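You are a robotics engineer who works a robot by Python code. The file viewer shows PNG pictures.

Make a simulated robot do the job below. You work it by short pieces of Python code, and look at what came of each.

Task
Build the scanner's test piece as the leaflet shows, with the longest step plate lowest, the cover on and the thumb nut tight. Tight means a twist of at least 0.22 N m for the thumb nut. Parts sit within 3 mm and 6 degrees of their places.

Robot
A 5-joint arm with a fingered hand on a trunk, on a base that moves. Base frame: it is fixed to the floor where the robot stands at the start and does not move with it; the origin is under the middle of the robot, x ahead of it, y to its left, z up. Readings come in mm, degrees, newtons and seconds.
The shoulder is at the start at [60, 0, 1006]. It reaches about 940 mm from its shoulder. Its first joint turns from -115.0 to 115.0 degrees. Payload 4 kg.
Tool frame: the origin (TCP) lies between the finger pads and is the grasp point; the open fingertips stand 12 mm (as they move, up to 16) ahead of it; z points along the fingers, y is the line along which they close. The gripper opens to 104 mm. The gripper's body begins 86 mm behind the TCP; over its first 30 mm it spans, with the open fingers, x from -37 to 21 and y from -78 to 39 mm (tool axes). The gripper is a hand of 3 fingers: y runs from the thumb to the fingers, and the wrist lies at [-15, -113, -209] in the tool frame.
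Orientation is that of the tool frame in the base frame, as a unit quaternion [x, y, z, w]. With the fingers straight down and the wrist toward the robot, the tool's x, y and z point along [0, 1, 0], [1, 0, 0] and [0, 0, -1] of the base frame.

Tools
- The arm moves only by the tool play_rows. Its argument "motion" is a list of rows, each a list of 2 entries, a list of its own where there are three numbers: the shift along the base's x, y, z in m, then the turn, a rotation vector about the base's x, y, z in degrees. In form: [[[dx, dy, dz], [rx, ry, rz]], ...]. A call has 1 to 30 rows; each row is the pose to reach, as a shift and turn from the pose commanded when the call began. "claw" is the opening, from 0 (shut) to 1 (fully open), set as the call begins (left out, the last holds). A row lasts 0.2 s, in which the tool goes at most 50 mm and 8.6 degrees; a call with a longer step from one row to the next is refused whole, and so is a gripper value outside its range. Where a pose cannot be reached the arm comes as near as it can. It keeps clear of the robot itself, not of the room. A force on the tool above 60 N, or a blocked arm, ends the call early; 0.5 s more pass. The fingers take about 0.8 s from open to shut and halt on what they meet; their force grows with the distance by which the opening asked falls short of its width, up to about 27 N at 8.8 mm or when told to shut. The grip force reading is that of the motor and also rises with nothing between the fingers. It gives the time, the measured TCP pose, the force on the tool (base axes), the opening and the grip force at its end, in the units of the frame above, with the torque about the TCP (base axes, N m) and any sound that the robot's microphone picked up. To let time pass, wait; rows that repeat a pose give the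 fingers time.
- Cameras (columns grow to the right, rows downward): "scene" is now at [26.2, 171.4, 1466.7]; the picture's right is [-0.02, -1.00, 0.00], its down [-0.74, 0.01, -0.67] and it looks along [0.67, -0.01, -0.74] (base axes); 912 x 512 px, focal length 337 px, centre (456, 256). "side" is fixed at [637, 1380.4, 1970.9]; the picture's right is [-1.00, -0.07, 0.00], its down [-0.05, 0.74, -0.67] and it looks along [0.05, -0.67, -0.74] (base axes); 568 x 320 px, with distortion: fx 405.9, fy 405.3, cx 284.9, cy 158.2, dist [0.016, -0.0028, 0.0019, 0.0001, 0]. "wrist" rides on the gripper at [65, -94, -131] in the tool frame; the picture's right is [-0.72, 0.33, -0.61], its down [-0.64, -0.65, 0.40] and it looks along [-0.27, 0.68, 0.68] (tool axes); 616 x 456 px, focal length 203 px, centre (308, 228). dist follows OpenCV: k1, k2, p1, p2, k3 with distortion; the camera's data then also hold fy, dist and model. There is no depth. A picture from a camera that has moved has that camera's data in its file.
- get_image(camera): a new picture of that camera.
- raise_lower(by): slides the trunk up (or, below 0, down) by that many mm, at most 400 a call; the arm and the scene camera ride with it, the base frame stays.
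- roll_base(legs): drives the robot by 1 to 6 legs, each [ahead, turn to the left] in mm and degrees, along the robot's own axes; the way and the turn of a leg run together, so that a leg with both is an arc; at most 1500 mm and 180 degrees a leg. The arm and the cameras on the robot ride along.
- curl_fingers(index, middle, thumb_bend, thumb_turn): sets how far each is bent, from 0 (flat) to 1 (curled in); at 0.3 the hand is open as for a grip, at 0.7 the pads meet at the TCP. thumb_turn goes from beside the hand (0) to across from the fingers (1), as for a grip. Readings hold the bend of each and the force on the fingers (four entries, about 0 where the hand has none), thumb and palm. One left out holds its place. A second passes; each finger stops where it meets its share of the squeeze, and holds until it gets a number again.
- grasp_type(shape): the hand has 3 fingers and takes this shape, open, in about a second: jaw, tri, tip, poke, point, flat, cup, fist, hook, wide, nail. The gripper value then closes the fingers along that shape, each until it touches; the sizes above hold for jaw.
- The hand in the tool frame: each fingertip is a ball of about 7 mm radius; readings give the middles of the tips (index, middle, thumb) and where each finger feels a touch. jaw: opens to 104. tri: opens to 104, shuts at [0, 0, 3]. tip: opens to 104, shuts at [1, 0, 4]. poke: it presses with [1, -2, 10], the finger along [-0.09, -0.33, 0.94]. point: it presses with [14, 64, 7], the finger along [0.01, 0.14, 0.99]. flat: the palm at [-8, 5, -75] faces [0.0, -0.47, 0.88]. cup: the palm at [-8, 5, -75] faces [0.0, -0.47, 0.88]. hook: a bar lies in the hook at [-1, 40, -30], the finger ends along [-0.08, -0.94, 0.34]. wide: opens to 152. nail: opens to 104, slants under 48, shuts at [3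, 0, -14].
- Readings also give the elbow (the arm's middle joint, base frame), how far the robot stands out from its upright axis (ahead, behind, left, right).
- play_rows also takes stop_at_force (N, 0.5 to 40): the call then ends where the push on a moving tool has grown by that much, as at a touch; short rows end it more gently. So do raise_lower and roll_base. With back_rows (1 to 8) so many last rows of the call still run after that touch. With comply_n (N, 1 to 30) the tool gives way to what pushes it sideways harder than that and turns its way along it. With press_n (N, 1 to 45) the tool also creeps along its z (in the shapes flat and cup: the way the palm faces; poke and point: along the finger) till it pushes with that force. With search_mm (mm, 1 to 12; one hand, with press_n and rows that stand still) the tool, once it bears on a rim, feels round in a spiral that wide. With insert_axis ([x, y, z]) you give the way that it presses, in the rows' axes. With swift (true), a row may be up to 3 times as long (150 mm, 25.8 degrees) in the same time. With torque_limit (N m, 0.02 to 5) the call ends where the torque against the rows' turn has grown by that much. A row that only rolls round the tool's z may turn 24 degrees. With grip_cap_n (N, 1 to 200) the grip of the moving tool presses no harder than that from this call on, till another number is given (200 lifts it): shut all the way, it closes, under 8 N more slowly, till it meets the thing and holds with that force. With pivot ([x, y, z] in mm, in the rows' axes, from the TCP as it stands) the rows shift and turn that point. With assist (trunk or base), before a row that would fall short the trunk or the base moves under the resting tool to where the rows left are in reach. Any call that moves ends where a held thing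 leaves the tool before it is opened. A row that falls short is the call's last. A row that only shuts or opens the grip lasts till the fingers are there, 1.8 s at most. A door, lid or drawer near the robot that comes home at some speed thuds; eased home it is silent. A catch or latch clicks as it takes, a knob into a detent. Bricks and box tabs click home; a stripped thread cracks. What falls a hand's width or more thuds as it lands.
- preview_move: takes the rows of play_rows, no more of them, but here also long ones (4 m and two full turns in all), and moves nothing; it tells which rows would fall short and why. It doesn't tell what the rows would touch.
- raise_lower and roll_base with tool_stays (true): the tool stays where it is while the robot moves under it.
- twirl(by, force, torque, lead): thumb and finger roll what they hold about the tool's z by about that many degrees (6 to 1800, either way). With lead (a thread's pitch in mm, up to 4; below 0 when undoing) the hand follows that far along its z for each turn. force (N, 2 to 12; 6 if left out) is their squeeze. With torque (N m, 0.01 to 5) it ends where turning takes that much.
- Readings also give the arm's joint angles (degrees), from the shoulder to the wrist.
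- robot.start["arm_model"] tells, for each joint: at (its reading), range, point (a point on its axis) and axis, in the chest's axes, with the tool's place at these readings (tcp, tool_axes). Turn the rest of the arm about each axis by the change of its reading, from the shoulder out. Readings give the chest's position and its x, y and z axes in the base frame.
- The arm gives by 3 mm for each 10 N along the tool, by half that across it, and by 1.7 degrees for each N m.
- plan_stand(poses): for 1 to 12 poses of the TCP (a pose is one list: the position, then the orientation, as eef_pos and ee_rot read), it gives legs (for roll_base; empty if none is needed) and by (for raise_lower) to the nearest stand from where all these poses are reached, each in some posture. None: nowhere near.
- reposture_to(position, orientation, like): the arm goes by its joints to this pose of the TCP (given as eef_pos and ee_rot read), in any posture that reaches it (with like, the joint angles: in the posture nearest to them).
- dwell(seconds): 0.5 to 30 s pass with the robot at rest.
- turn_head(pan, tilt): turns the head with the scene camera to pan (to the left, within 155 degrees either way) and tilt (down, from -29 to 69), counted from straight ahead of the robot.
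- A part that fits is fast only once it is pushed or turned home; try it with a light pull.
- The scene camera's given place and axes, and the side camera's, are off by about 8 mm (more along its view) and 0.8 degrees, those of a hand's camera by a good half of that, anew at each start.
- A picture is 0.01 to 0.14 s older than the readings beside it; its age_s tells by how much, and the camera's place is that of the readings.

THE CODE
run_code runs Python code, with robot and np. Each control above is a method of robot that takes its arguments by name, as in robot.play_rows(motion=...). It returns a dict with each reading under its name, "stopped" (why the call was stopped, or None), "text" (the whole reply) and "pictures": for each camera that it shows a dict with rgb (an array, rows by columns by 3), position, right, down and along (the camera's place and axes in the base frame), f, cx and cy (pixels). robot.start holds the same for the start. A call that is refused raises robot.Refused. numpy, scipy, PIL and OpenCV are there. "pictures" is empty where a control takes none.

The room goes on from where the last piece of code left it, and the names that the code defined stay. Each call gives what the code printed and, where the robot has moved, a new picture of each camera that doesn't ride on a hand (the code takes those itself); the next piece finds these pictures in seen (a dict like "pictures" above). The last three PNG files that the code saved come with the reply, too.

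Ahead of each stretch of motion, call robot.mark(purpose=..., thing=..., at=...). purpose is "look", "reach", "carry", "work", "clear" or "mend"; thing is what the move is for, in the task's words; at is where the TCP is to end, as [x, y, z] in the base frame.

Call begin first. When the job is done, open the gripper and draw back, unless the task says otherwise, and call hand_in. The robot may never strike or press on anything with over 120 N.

Request:
begin()

```text
The code runs in /workdir/runs/start0.
time: 0.0
eef_pos: [388.5, -200.4, 1019.4]
ee_rot: [0.883, 0.47, 0.003, -0.002]
force: [-0.8, 0.4, 0.1]
wrist_torque: [0.01, -0.02, -0.02]
width: 103.6
gripper_force: 0.0
shape: jaw
bend: [0.3, 0.3, 0.3, 0.97]
finger forces: [0.0, 0.0, 0.1, 0.1, 0.1, 0.0]
fingertips: [[6.4, 58.4, 2.8], [-11.2, 58.9, 4.2], [0.0, -59.4, 1.9]]
joint angles: [33.5, -17.7, 0.0, 132.0, 0.0, 28.7, 0.7]
elbow: [3.5, 37.0, 1341.3]
trunk travel left (down, up): [-519.0, 471.0]
robot x, y, heading: [3.1, 3.7, 0.2]
stands out: [452.0, 286.0, 326.0, 326.0]
chest position: [-0.7, 0.4, 1006.2]
chest axes: [[1.0, 0.0, 0.0], [0.0, 1.0, -0.0001], [0.0, 0.0001, 1.0]]
head pan, tilt: [-1.1, 47.6]
at 0 s; pictures: scene, side
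```

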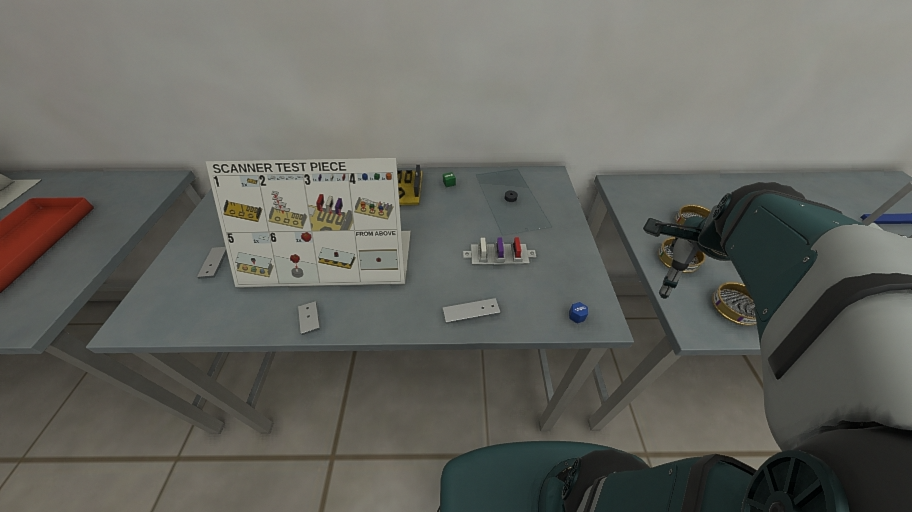

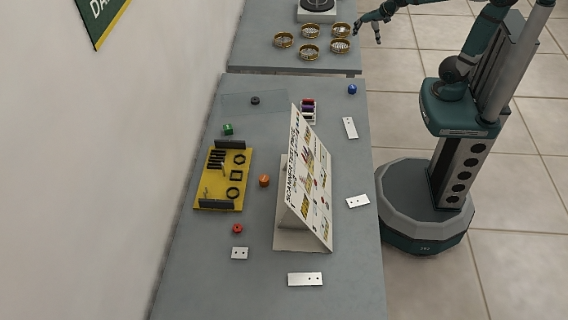

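```python
from PIL import Image
import cv2, json
print(robot.start.keys())
for k,v in robot.start.items():
    if k not in ('pictures','text'): print(k, v)
P=robot.start['pictures']
for k,v in P.items():
    print(k, {a:b for a,b in v.items() if a!='rgb'})
def crop(p, box, s, name):
    rgb = p['rgb'] if isinstance(p,dict) else p
    im=Image.fromarray(np.asarray(rgb).astype(np.uint8)).crop(box)
    im=im.resize((int(im.width*s),int(im.height*s)),Image.LANCZOS)
    im.save(name); return im
crop(P['scene'],(195,150,425,295),6,'a.png')
crop(P['side'],(180,70,390,300),5,'b.png')
crop(P['scene'],(390,150,620,340),6,'c.png')
```

```text
dict_keys(['stopped', 'text', 'time', 'eef_pos', 'ee_rot', 'force', 'wrist_torque', 'width', 'gripper_force', 'shape', 'bend', 'finger forces', 'fingertips', 'joint angles', 'elbow', 'trunk travel left (down, up)', 'robot x, y, heading', 'stands out', 'chest position', 'chest axes', 'head pan, tilt', 'pictures', 'arm_model'])
stopped None
time 0.0
eef_pos [388.5, -200.4, 1019.4]
ee_rot [0.883, 0.47, 0.003, -0.002]
force [-0.8, 0.4, 0.1]
wrist_torque [0.01, -0.02, -0.02]
width 103.6
gripper_force 0.0
shape jaw
bend [0.3, 0.3, 0.3, 0.97]
finger forces [0.0, 0.0, 0.1, 0.1, 0.1, 0.0]
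fingertips [[6.4, 58.4, 2.8], [-11.2, 58.9, 4.2], [0.0, -59.4, 1.9]]
joint angles [33.5, -17.7, 0.0, 132.0, 0.0, 28.7, 0.7]
elbow [3.5, 37.0, 1341.3]
trunk travel left (down, up) [-519.0, 471.0]
robot x, y, heading [3.1, 3.7, 0.2]
stands out [452.0, 286.0, 326.0, 326.0]
chest position [-0.7, 0.4, 1006.2]
chest axes [[1.0, 0.0, 0.0], [0.0, 1.0, -0.0001], [0.0, 0.0001, 1.0]]
head pan, tilt [-1.1, 47.6]
arm_model {'at': [33.5, -17.68, 0.0, 131.97, 0.0, 28.71, 0.72], 'range': [[-112.0, 112.0], [-18.0, 155.0], [0.0, 0.0], [2.0, 147.0], [0.0, 0.0], [-115.0, 115.0], [-172.0, 172.0]], 'point': [[60.0, -0.1, -99.9], [60.0, -0.1, 0.1], [34.2, 17.0, 97.1], [3.8, 37.1, 334.8], [102.8, -28.4, 322.1], [286.1, -149.7, 222.9], [321.3, -173.0, 167.0]], 'axis': [[0.0, 0.0001, -1.0], [0.5519, 0.8339, 0.0], [0.0, 0.0, 0.0], [0.5519, 0.8339, 0.0], [0.0, 0.0, 0.0], [0.5519, 0.8339, 0.0], [0.5019, -0.3321, -0.7986]], 'slides': [False, False, False, False, False, False, False], 'tcp': [389.5, -199.5, 13.8], 'tool_axes': [[0.5602, 0.8283, 0.0076], [0.8283, -0.5603, -0.0001], [0.0042, 0.0063, -1.0]]}
scene {'position': array([  26.2,  171.4, 1466.7]), 'right': array([-1.840e-02, -9.998e-01,  1.000e-04]), 'down': array([-0.7383,  0.0135, -0.6743]), 'along': array([ 0.6742, -0.0124, -0.7385]), 'f': 336.8, 'cx': 456.0, 'cy': 256.0, 'age_s': 0.071}
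wrist {'position': array([ 347.8,  -93.1, 1152.6]), 'right': array([-0.1356, -0.7821,  0.6082]), 'down': array([-0.8983, -0.1619, -0.4084]), 'along': array([ 0.4179, -0.6017, -0.6806]), 'f': 203.0, 'cx': 308.0, 'cy': 228.0, 'age_s': 0.087}
side {'position': array([ 637. , 1380.4, 1970.9]), 'right': array([-0.9976, -0.0693,  0.    ]), 'down': array([-0.0516,  0.7431, -0.6671]), 'along': array([ 0.0462, -0.6655, -0.7449]), 'f': 405.9, 'cx': 284.9, 'cy': 158.2, 'fy': 405.3, 'dist': array([ 0.016 , -0.0028,  0.0019,  0.0001,  0.    ]), 'model': 'radial', 'age_s': 0.079}
at 0 s; pictures: a.png, b.png, c.png
```

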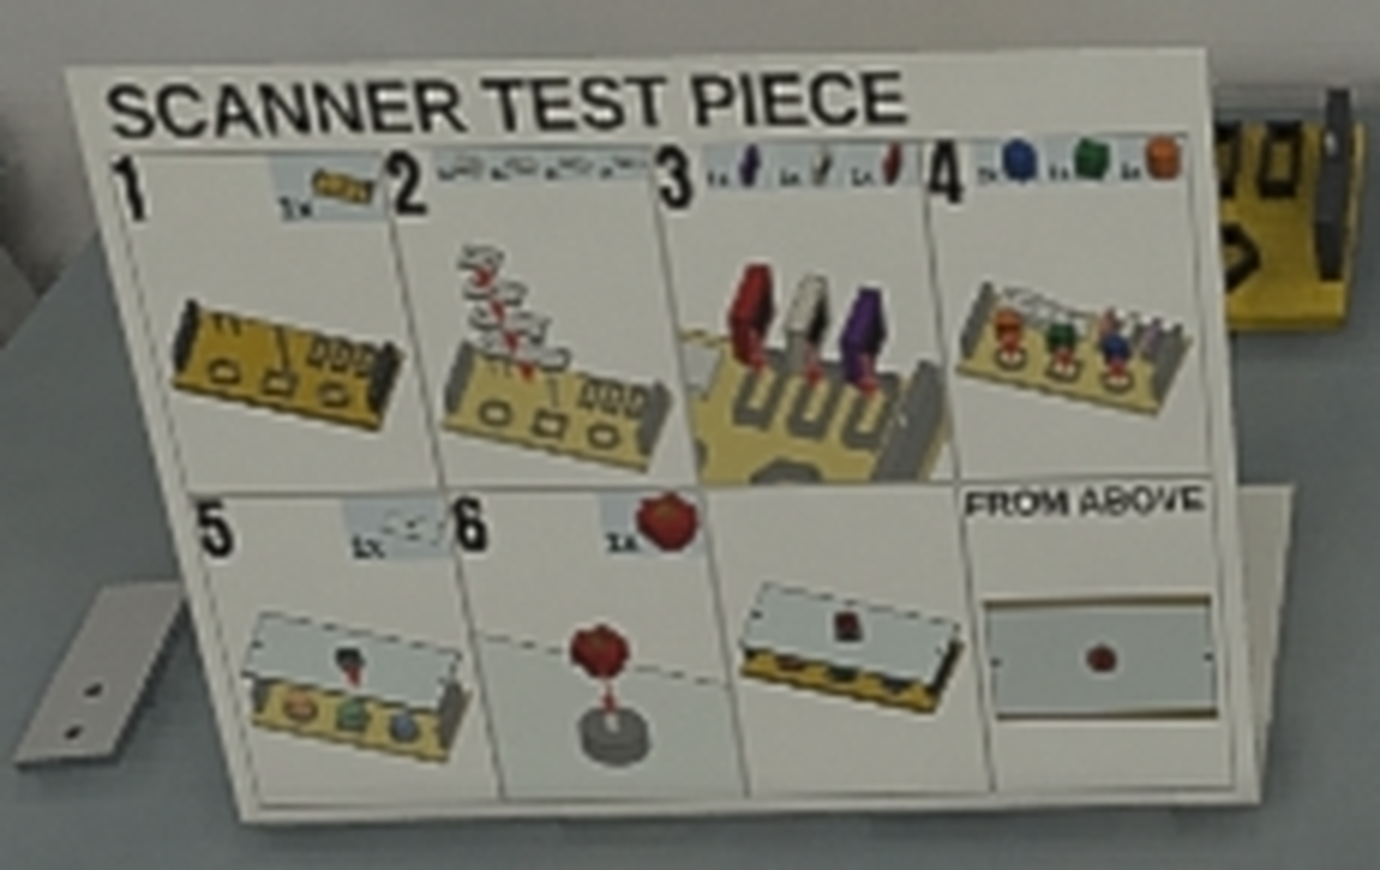

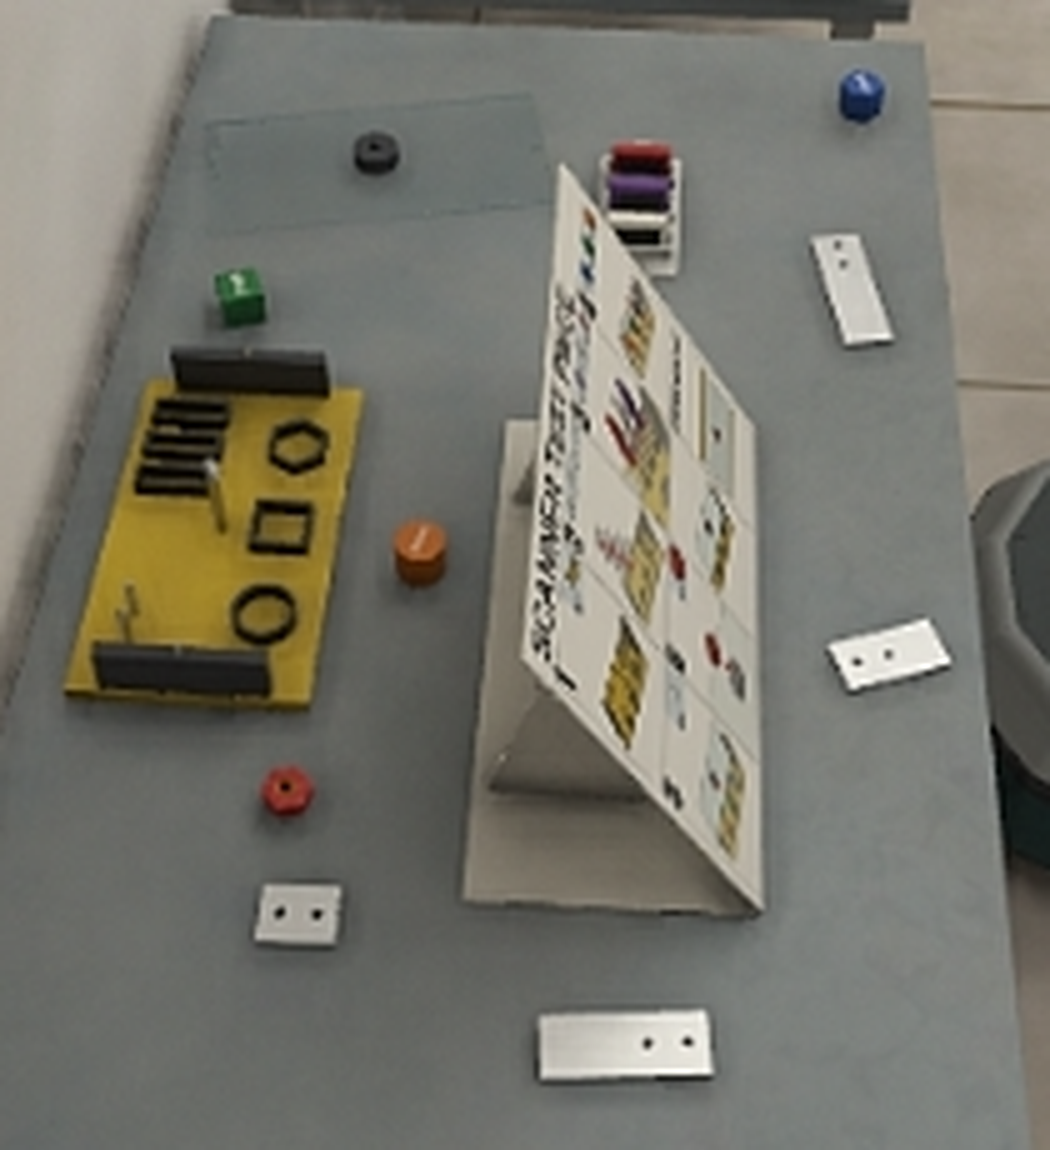

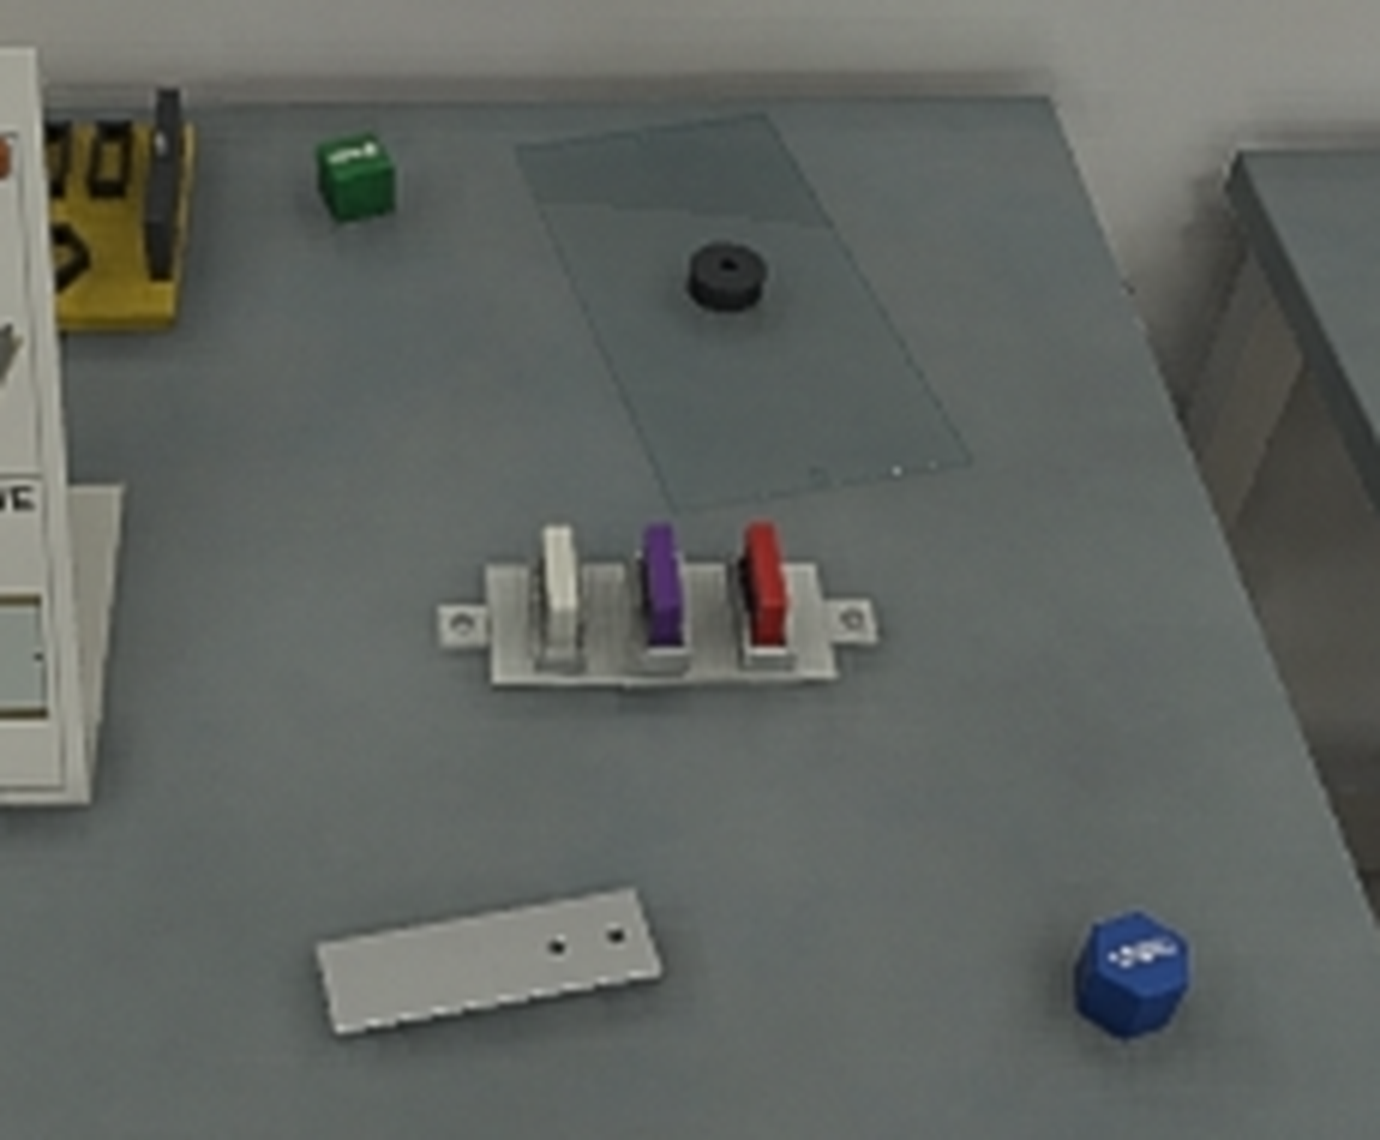

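```python
from scipy.spatial.transform import Rotation as Rot
np.set_printoptions(precision=2,suppress=True,linewidth=160)
def ray(p,u,v):
    fx=p['f']; fy=p.get('fy',fx)
    if 'dist' in p and p['dist'] is not None:
        K=np.array([[fx,0,p['cx']],[0,fy,p['cy']],[0,0,1.]])
        x,y=cv2.undistortPoints(np.array([[[u,v]]],float),K,np.array(p['dist'],float))[0,0]
    else:
        x,y=(u-p['cx'])/fx,(v-p['cy'])/fy
    d=np.array(p['along'])+x*np.array(p['right'])+y*np.array(p['down'])
    return np.array(p['position'],float), d/np.linalg.norm(d)
def onz(p,u,v,z):
    o,d=ray(p,u,v); return o+d*(z-o[2])/d[2]
def tri(obs):
    A=np.zeros((3,3)); b=np.zeros(3); R=[]
    for p,u,v in obs:
        o,d=ray(p,u,v); M=np.eye(3)-np.outer(d,d); A+=M; b+=M@o; R.append((o,M))
    X=np.linalg.solve(A,b)
    return X,[round(float(np.linalg.norm(M@(X-o))),1) for o,M in R]
def proj(p,X):
    X=np.asarray(X,float)-np.array(p['position'])
    z=X@np.array(p['along']); x=X@np.array(p['right'])/z; y=X@np.array(p['down'])/z
    if 'dist' in p and p['dist'] is not None:
        k1,k2,p1,p2,k3=p['dist']; r=x*x+y*y; f=1+k1*r+k2*r*r+k3*r**3
        x,y=x*f+2*p1*x*y+p2*(r+2*x*x), y*f+p1*(r+2*y*y)+2*p2*x*y
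    return np.array([p['cx']+p['f']*x,p['cy']+p.get('fy',p['f'])*y])
S=P['scene']; D=P['side']
A_=lambda u,v:(195+u/6,150+v/6)
C_=lambda u,v:(390+u/6,150+v/6)
B_=lambda u,v:(180+u/5,70+v/5)
pairs={'blue top':(C_(1137,952),B_(862,87)),'green top':(C_(355,152),B_(239,283)),'knob':(C_(728,265),B_(376,148)),
'L hole1':(C_(616,936),B_(838,245)),'L hole2':(C_(557,946),B_(843,264)),'2nd hole1':(A_(73,733),B_(687,1042)),'2nd hole2':(A_(93,691),B_(647,1043)),
'leaf TL':(A_(66,68),B_(524,657)),'leaf TR':(A_(1205,47),B_(562,165)),'leaf BL':(A_(243,822),B_(762,908)),'leaf BR':(A_(1260,800),B_(757,425)),
'table FR':((633,342),B_(922,44)),'table BR':(C_(1050,97),B_(213,17)),'base FR':(C_(175,315),B_(363,390)),'red top':(C_(765,560),B_(641,150))}
for k,(a,b) in pairs.items():
    print(k,*tri([(S,*a),(D,*b)]))
Image.fromarray(P['wrist']['rgb']).save('w.png')
```

```text
blue top [ 438.99 -108.77  821.39] [9.7, 9.7]
green top [960.46 182.72 822.08] [11.3, 11.3]
knob [870.62 -10.74 810.55] [12.1, 12.1]
L hole1 [464.97  82.16 799.39] [8.9, 8.9]
L hole2 [461.44 105.31 798.73] [8.7, 8.7]
2nd hole1 [584.95 809.62 793.57] [10.8, 10.8]
2nd hole2 [609.14 812.08 793.56] [10.5, 10.5]
leaf TL [ 688.13  715.98 1054.71] [7.0, 7.0]
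leaf TR [ 689.68  296.76 1056.61] [7.5, 7.5]
leaf BL [536.77 715.5  793.66] [9.3, 9.3]
leaf BR [536.09 294.05 798.26] [9.6, 9.6]
table FR [ 373.08 -218.64  788.76] [8.5, 8.5]
table BR [1056.36 -227.29  787.16] [14.4, 14.4]
base FR [848.45 276.66 800.48] [11.3, 11.3]
red top [635.83   4.99 832.28] [10.3, 10.3]
at 0 s; pictures: w.png
```

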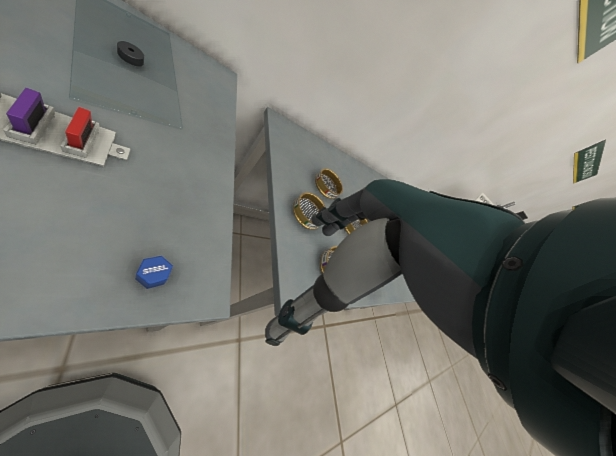

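```python
def avg(cam,n=6):
    ps=[robot.get_image(camera=cam) for _ in range(n)]
    ps=[p['pictures'][cam] if 'pictures' in p else p for p in ps]
    p=dict(ps[-1]); p['rgb']=np.clip(np.mean([q['rgb'].astype(float) for q in ps],0)+.5,0,255).astype(np.uint8); return p
r=robot.get_image(camera='side'); print(r.keys()); print(r.get('text'))
D0=avg('side'); S0=avg('scene'); W0=avg('wrist')
from PIL import ImageDraw
def zoom(p,box,s,name,grid=10,pts=None,gain=1.0,gamma=1.0):
    rgb=np.asarray(p['rgb'] if isinstance(p,dict) else p).astype(float)
    rgb=np.clip(255*(rgb*gain/255)**gamma,0,255).astype(np.uint8)
    x0,y0,x1,y1=[int(round(b)) for b in box]
    im=Image.fromarray(rgb).crop((x0,y0,x1,y1)); im=im.resize((int(im.width*s),int(im.height*s)),Image.BICUBIC)
    d=ImageDraw.Draw(im)
    if grid:
        for x in range((x0//grid+1)*grid,x1,grid):
            X=(x-x0+.5)*s; d.line([(X,0),(X,8)],fill=(255,255,0)); d.text((X+2,8),str(x),fill=(255,255,0))
        for y in range((y0//grid+1)*grid,y1,grid):
            Y=(y-y0+.5)*s; d.line([(0,Y),(8,Y)],fill=(255,255,0)); d.text((10,Y-5),str(y),fill=(255,255,0))
    if pts is not None:
        for q in pts:
            X=(q[0]-x0+.5)*s; Y=(q[1]-y0+.5)*s
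            d.line([(X-4,Y),(X+4,Y)],fill=(255,0,255)); d.line([(X,Y-4),(X,Y+4)],fill=(255,0,255))
    if name: im.save(name)
    return im
zoom(D0,(185,115,285,295),8,'a.png')
zoom(D0,(275,190,385,295),10,'b.png')
zoom(W0,(0,0,250,340),4,'c.png',grid=20)
```

```text
dict_keys(['stopped', 'text', 'taken', 'pictures'])
taken
at 0 s; pictures: a.png, b.png, c.png
```

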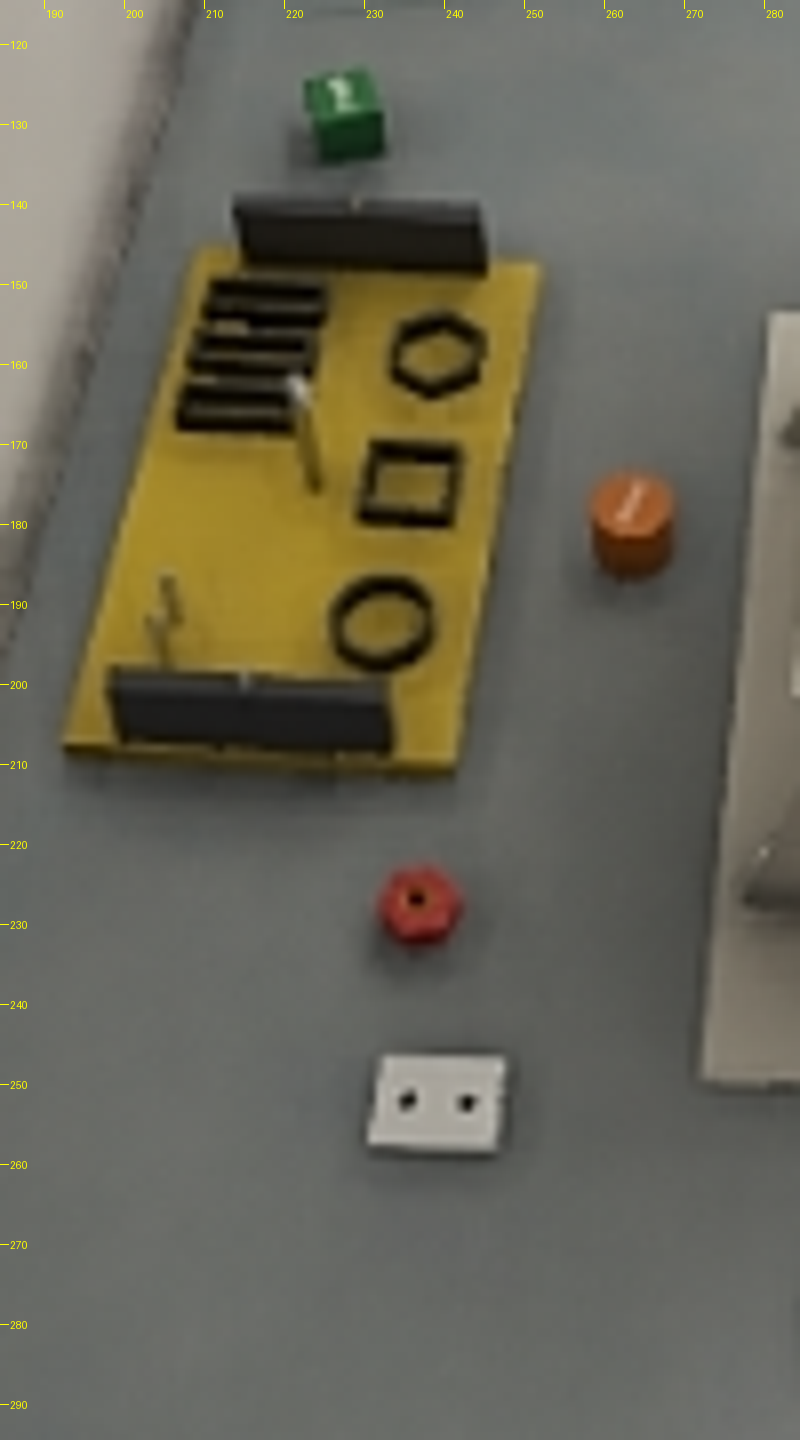

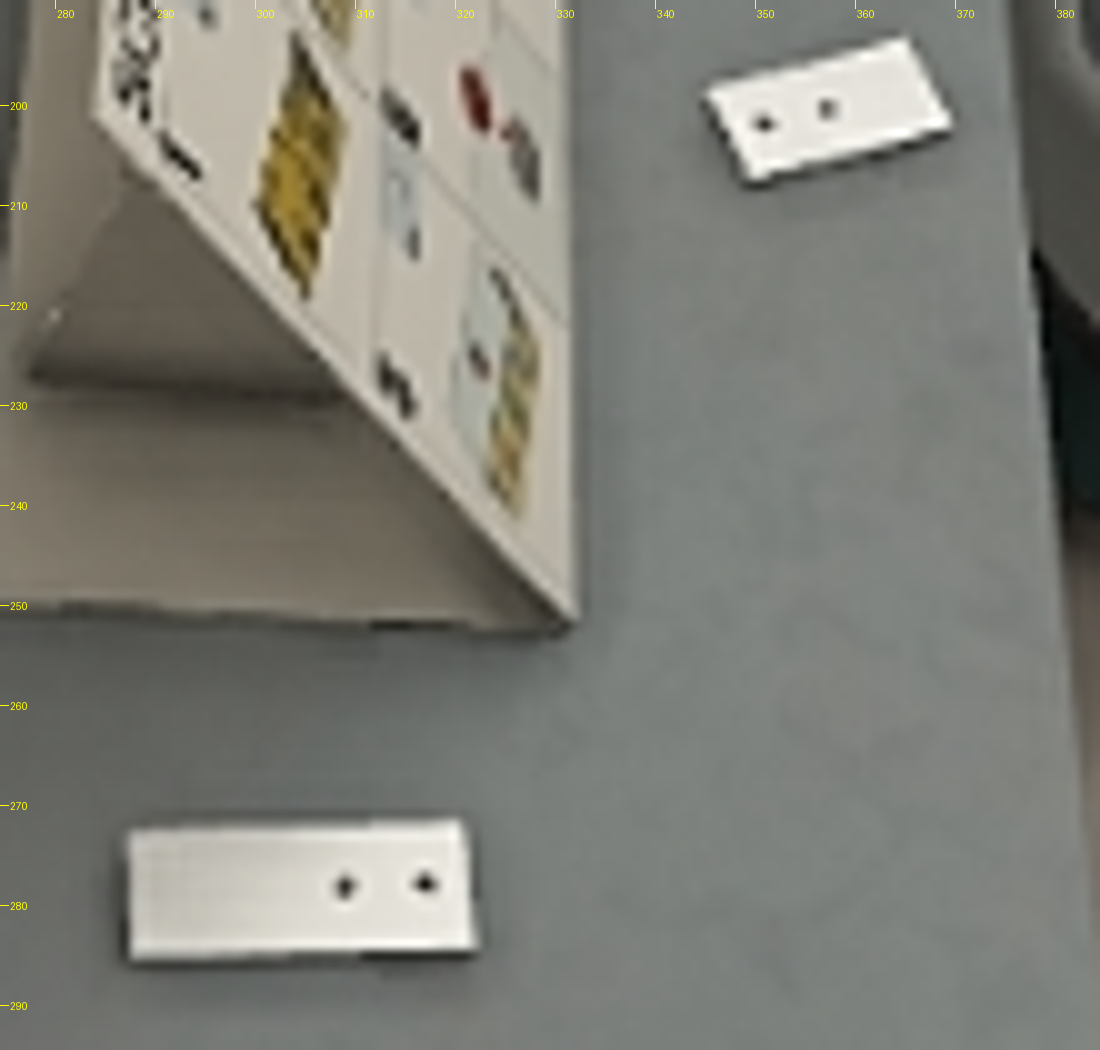

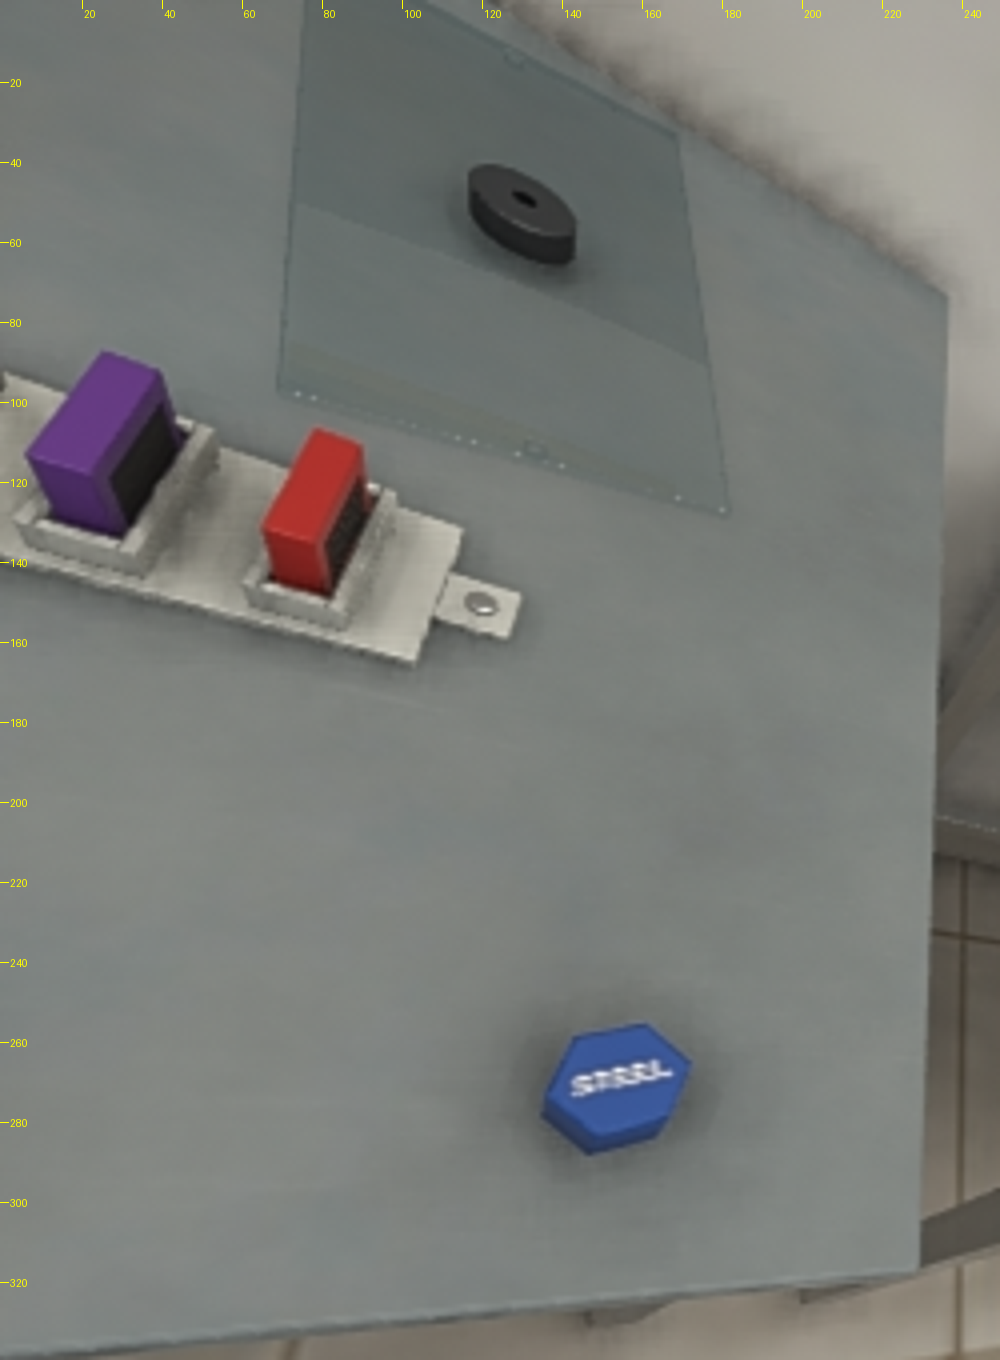

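```python
from scipy.optimize import least_squares
def zoom(p,box,s,name,grid=10,pts=None,gain=1.0,gamma=1.0,lines=None):
    rgb=np.asarray(p['rgb'] if isinstance(p,dict) else p).astype(float)
    rgb=np.clip(255*(rgb*gain/255)**gamma,0,255).astype(np.uint8)
    x0,y0,x1,y1=[int(round(b)) for b in box]
    im=Image.fromarray(rgb).crop((x0,y0,x1,y1)); im=im.resize((int(im.width*s),int(im.height*s)),Image.BICUBIC)
    d=ImageDraw.Draw(im)
    if grid:
        for x in range((x0//grid+1)*grid,x1,grid):
            X=(x-x0)*s; d.line([(X,0),(X,8)],fill=(255,255,0)); d.text((X+2,8),str(x),fill=(255,255,0))
        for y in range((y0//grid+1)*grid,y1,grid):
            Y=(y-y0)*s; d.line([(0,Y),(8,Y)],fill=(255,255,0)); d.text((10,Y-5),str(y),fill=(255,255,0))
    if pts is not None:
        for q in pts:
            X=(q[0]-x0)*s; Y=(q[1]-y0)*s
            d.line([(X-4,Y),(X+4,Y)],fill=(255,0,255)); d.line([(X,Y-4),(X,Y+4)],fill=(255,0,255))
    if lines is not None:
        for L in lines:
            d.line([((q[0]-x0)*s,(q[1]-y0)*s) for q in L],fill=(0,255,255))
    if name: im.save(name)
    return im
CAL={'scene':np.zeros(6),'side':np.zeros(6),'wrist':np.zeros(6)}
PICS={}
def addpic(name,cam,p):
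    p['cam']=cam; PICS[name]=p; return p
def cor(p,c=None):
    c=CAL[p['cam']] if c is None else c
    R=np.array([p['right'],p['down'],p['along']],float).T
    U,_,Vt=np.linalg.svd(R); R=U@Vt
    q=dict(p); q['position']=np.array(p['position'])+R@c[:3]
    R2=R@Rot.from_rotvec(np.radians(c[3:])).as_matrix()
    q['right'],q['down'],q['along']=R2.T; return q
addpic('S0','scene',S0); addpic('D0','side',D0); addpic('W0','wrist',W0)
OBS=[]
def ob(pic,name,uv,w=1.): OBS.append((pic,name,np.array(uv,float),w))
for k,(a,b) in pairs.items():
    if k in('red top',): continue
    ob('S0',k,a); ob('D0',k,b)
Wc=lambda u,v:(u/4,v/4)
ob('W0','blue top',Wc(620,1079)); ob('W0','knob',Wc(524,198)); ob('W0','table FR',Wc(919,1268)); ob('W0','table BR',Wc(947,295))
ob('W0','screwR',Wc(481,603)); ob('S0','screwR',C_(852,620))
ob('W0','rackFR',Wc(414,660)); ob('S0','rackFR',C_(836,676))
ob('W0','rackBR',Wc(463,529)); ob('S0','rackBR',C_(816,563))
ob('W0','covFL',Wc(277,392)); ob('S0','covFL',C_(679,512))
ob('W0','covFR',Wc(731,514)); ob('S0','covFR',C_(972,462)); ob('D0','covFR',B_(531,94))
ob('W0','covBR',Wc(678,136)); ob('S0','covBR',C_(766,114)); ob('D0','covBR',B_(205,125))
ob('S0','covBL',C_(515,149)); 
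ZC={'table FR':('T',0,.5),'table BR':('T',0,.5),'covFL':('T',2,1.5),'covFR':('T',2,1.5),'covBR':('T',2,1.5),'covBL':('T',2,1.5),
 'L hole1':('PT',0,.3),'L hole2':('PT',0,.3),'2nd hole1':('PT',0,.3),'2nd hole2':('PT',0,.3)}
PAR={'T':790.,'PT':795.}
PRI={'PT':('T',5,1.5)}
PTS={}; KNOWN={}
def ba(verbose=True,sig=.5):
    names=sorted({o[1] for o in OBS}); pn=list(PAR)
    for n in names:
        if n not in PTS:
            o=[(cor(PICS[a]),*uv) for a,b,uv,w in OBS if b==n]
            PTS[n]=tri(o)[0] if len(o)>1 else onz(*o[0],PAR[ZC[n][0]]+ZC[n][1] if n in ZC else 800)
    cams=['scene','side','wrist']; pics=sorted({o[0] for o in OBS})
    x0=np.concatenate([CAL[c] for c in cams]+[[PAR[k] for k in pn]]+[PTS[n] for n in names]+[np.zeros(6) for _ in pics])
    o0=18+len(pn); o1=o0+3*len(names); ix={n:i for i,n in enumerate(names)}
    def res(x,split=False):
        cal={c:x[6*i:6*i+6] for i,c in enumerate(cams)}; par=dict(zip(pn,x[18:o0])); X=x[o0:o1].reshape(-1,3); E=x[o1:].reshape(-1,6)
        Q={k:cor(PICS[k],cal[PICS[k]['cam']]+E[i]) for i,k in enumerate(pics)}
        r=[(proj(Q[a],X[ix[b]])-uv)*w/sig for a,b,uv,w in OBS]
        if split: return r
        r+= [cal['scene']/[5,5,8,.5,.5,.5],cal['side']/[5,5,8,.5,.5,.5],cal['wrist']/[3,3,4,.3,.3,.3]]
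        r+= [(E/[.4,.4,.4,.06,.06,.06]).ravel()]
        r+= [[(X[ix[n],2]-par[k]-d)/s] for n,(k,d,s) in ZC.items() if n in ix]
        r+= [[(par[n]-(par[k] if k else 0)-d)/s] for n,(k,d,s) in PRI.items()]
        r+= [(X[ix[n]]-v)/s for n,(v,s) in KNOWN.items() if n in ix]
        return np.concatenate(r)
    s=least_squares(res,x0,loss='soft_l1',f_scale=2.); x=s.x
    for i,c in enumerate(cams): CAL[c]=x[6*i:6*i+6]
    PAR.update(zip(pn,x[18:o0]))
    for n in names: PTS[n]=x[o0+3*ix[n]:o0+3*ix[n]+3]
    rr=res(x,True)
    print('rms',np.sqrt(np.mean(np.square(rr)))*sig,CAL,{k:round(v,1) for k,v in PAR.items()})
    for (a,b,uv,w),e in zip(OBS,rr):
        if np.linalg.norm(e)*sig/w>1.3: print('  off',a,b,e*sig/w)
    if verbose:
        for n in names: print(n,PTS[n])
ba()
T=PAR['T']; Dc=cor(D0)
Da=lambda u,v:(185+u/8,115+v/8); Db=lambda u,v:(275+u/10,190+v/10)
for n,uv,h in [('base BL',Da(61,744),8),('base FL',Da(457,762),8),('base FR',Da(542,264),8),('base BR',Da(197,246),8),('circle',Da(383,620),16),('square',Da(411,480),16),('hex',Da(438,351),16),
  ('stud foot',Da(316,490),8),('pin1 foot',Da(167,666),8),('pin2 foot',Da(177,622),8),('orange top',Da(632,503),28),('nut top',Da(417,899),14),('P4 h1',Da(408,1100),5),('P4 h2',Da(468,1103),5),
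  ('P4 c1',Da(382,1055),5),('P4 c2',Da(507,1057),5),('P4 c3',Da(497,1150),5),('P4 c4',Da(367,1146),5),
  ('P3 h1',Db(764,123),5),('P3 h2',Db(827,109),5),('P3 c1',Db(704,94),5),('P3 c2',Db(904,36),5),('P3 c3',Db(955,124),5),('P3 c4',Db(750,184),5),
  ('P2 c1',Db(127,830),5),('P2 c2',Db(464,819),5),('P2 c3',Db(478,950),5),('P2 c4',Db(130,960),5),('foot BL',Da(700,1079),4)]:
    print(n,onz(Dc,*uv,T+h))
for uv in [C_(316,943),C_(636,889),C_(662,968),C_(335,1030)]: print('L',onz(cor(S0),*uv,T+5))
print('FL',onz(cor(S0),86,347,T))
```

```text
rms 0.18068881033812875 {'scene': array([ 1.72, -0.94, -4.05, -0.29, -0.62,  0.14]), 'side': array([ 0.78,  0.41,  0.44,  0.43, -0.21,  0.46]), 'wrist': array([-0.8 , -0.27,  0.31,  0.01,  0.24,  0.09])} {'T': np.float64(798.0), 'PT': np.float64(804.0)}
2nd hole1 [584.05 811.42 803.95]
2nd hole2 [608.07 814.   803.96]
L hole1 [465.69  84.2  804.01]
L hole2 [461.76 107.56 804.  ]
base FR [846.75 279.73 809.21]
blue top [ 437.86 -105.87  828.73]
covBL [1003.28   95.68  800.  ]
covBR [1032.62  -52.13  800.56]
covFL [705.81  35.67 801.01]
covFR [ 737.33 -111.31  800.09]
green top [958.16 186.2  830.7 ]
knob [869.36  -7.68 818.36]
leaf BL [535.96 717.72 802.96]
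leaf BR [535.75 296.33 805.81]
leaf TL [ 687.13  718.74 1063.08]
leaf TR [ 688.99  298.77 1062.91]
rackBR [666.14 -24.26 804.77]
rackFR [599.6  -23.41 801.94]
screwR [633.53 -35.62 802.56]
table BR [1050.91 -220.83  797.84]
table FR [ 372.96 -213.97  797.87]
base BL [1021.26  578.19  806.  ]
base FL [847.36 577.49 806.  ]
base FR [846.23 277.56 806.  ]
base BR [1019.82  275.11  806.  ]
circle [889.51 508.59 814.  ]
square [888.97 426.81 814.  ]
hex [887.85 345.7  814.  ]
stud foot [934.08 428.83 806.  ]
pin1 foot [983.4 533.7 806. ]
pin2 foot [983.76 509.11 806.  ]
orange top [783.57 444.38 826.  ]
nut top [853.45 651.36 812.  ]
P4 h1 [845.01 739.43 803.  ]
P4 h2 [820.8  739.32 803.  ]
P4 c1 [858.53 719.9  803.  ]
P4 c2 [807.83 717.77 803.  ]
P4 c3 [806.52 759.21 803.  ]
P4 c4 [858.25 760.58 803.  ]
P3 h1 [467.31 518.33 803.  ]
P3 h2 [444.84 510.84 803.  ]
P3 c1 [487.95 506.91 803.  ]
P3 c2 [415.53 476.63 803.  ]
P3 c3 [400.29 514.62 803.  ]
P3 c4 [473.34 544.89 803.  ]
P2 c1 [675.22 799.66 803.  ]
P2 c2 [571.56 789.51 803.  ]
P2 c3 [567.16 831.77 803.  ]
P2 c4 [671.76 841.52 803.  ]
foot BL [729.04 722.41 802.  ]
L [465.98 201.77 803.  ]
L [489.08  74.29 803.  ]
L [451.92  67.66 803.  ]
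L [426.79 194.04 803.  ]
FL [381.04 981.18 798.  ]
at 0 s; pictures: none, as the robot has not moved
```

```python
AM=robot.start['arm_model']
JI=[0,1,3,5,6]
AX=[np.array(AM['axis'][i])/np.linalg.norm(AM['axis'][i]) for i in JI]; PT_=[np.array(AM['point'][i]) for i in JI]; Q0=np.array([AM['at'][i] for i in JI])
RNG=np.array([AM['range'][i] for i in JI])
R0=np.array(AM['tool_axes']).T; U,_,Vt=np.linalg.svd(R0); R0=U@Vt; TCP0=np.array(AM['tcp'])
def fk(q,chest=(0,0,0,0),full=False):
    # chest = x,y,z,heading
    R=Rot.from_euler('z',chest[3],degrees=True).as_matrix(); t=np.array(chest[:3],float); pts=[]
    for a,p,d in zip(AX,PT_,np.array(q)-Q0):
        pts.append(R@p+t)
        Rj=Rot.from_rotvec(a*np.radians(d)).as_matrix(); t=t+R@(p-Rj@p); R=R@Rj
    if full: return R@TCP0+t,R@R0,pts
    return R@TCP0+t,R@R0
for q in ([0,0,90,53,0],[0,40,70,33,0],[0,40,70,107,172],[0,40,70,70,90]):
    p,R,pts=fk(q,full=True); print(q,p,'wrist in tool',R.T@(pts[3]-p)); print(R); print(np.array(pts))
D_=cor(D0)
lines=[]
for z in (300,700,798):
    for x in (0,100,200,300):
        lines.append([proj(D_,(x,y,z)) for y in (-100,0,100)])
zoom(D0,(350,0,568,270),5,'a.png',grid=20)
zoom(D0,(350,0,568,270),5,'b.png',grid=20,lines=[[proj(D_,(x,y,z)) for z in (300,700)] for x,y in((0,0),(100,100),(0,100),(-100,100))]+[[proj(D_,(326*np.cos(a),326*np.sin(a),250)) for a in np.linspace(0,6.3,40)]]+[[proj(D_,(286*np.cos(a),286*np.sin(a),250)) for a in np.linspace(0,6.3,40)]])
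```

```text
[0, 0, 90, 53, 0] [565.55  15.04 167.52] wrist in tool [ -15.09 -113.56 -209.21]
[[-0.  1.  0.]
 [ 1.  0.  0.]
 [ 0.  0. -1.]]
[[ 60.    -0.1  -99.9 ]
 [ 59.99  -0.1    0.1 ]
 [ 97.41  -0.1  339.46]
 [451.98  -0.06 376.73]
 [494.2   -0.06 320.84]]
[0, 40, 70, 33, 0] [766.3   15.06 -59.44] wrist in tool [ -15.09 -113.56 -209.21]
[[-0.  1.  0.]
 [ 1.  0.  0.]
 [ 0.  0. -1.]]
[[ 60.    -0.1  -99.9 ]
 [ 59.99  -0.1    0.1 ]
 [306.79  -0.09 236.02]
 [652.73  -0.05 149.77]
 [694.95  -0.05  93.87]]
[0, 40, 70, 107, 172] [540.71 -10.07 -60.6 ] wrist in tool [ -15.12 -113.46 -209.29]
[[ 0.11 -0.99 -0.  ]
 [-0.99 -0.11  0.08]
 [-0.08 -0.   -1.  ]]
[[ 60.    -0.1  -99.9 ]
 [ 59.99  -0.1    0.1 ]
 [306.79  -0.09 236.02]
 [652.73  -0.05 149.77]
 [610.63  -0.05  93.78]]
[0, 40, 70, 70, 90] [667.91  35.26 -85.65] wrist in tool [ -15.17 -113.52 -209.25]
[[ 1.   0.   0. ]
 [ 0.  -0.8  0.6]
 [ 0.  -0.6 -0.8]]
[[ 60.    -0.1  -99.9 ]
 [ 59.99  -0.1    0.1 ]
 [306.79  -0.09 236.02]
 [652.73  -0.05 149.77]
 [652.8   -0.05  79.72]]
at 0 s; pictures: a.png, b.png
```

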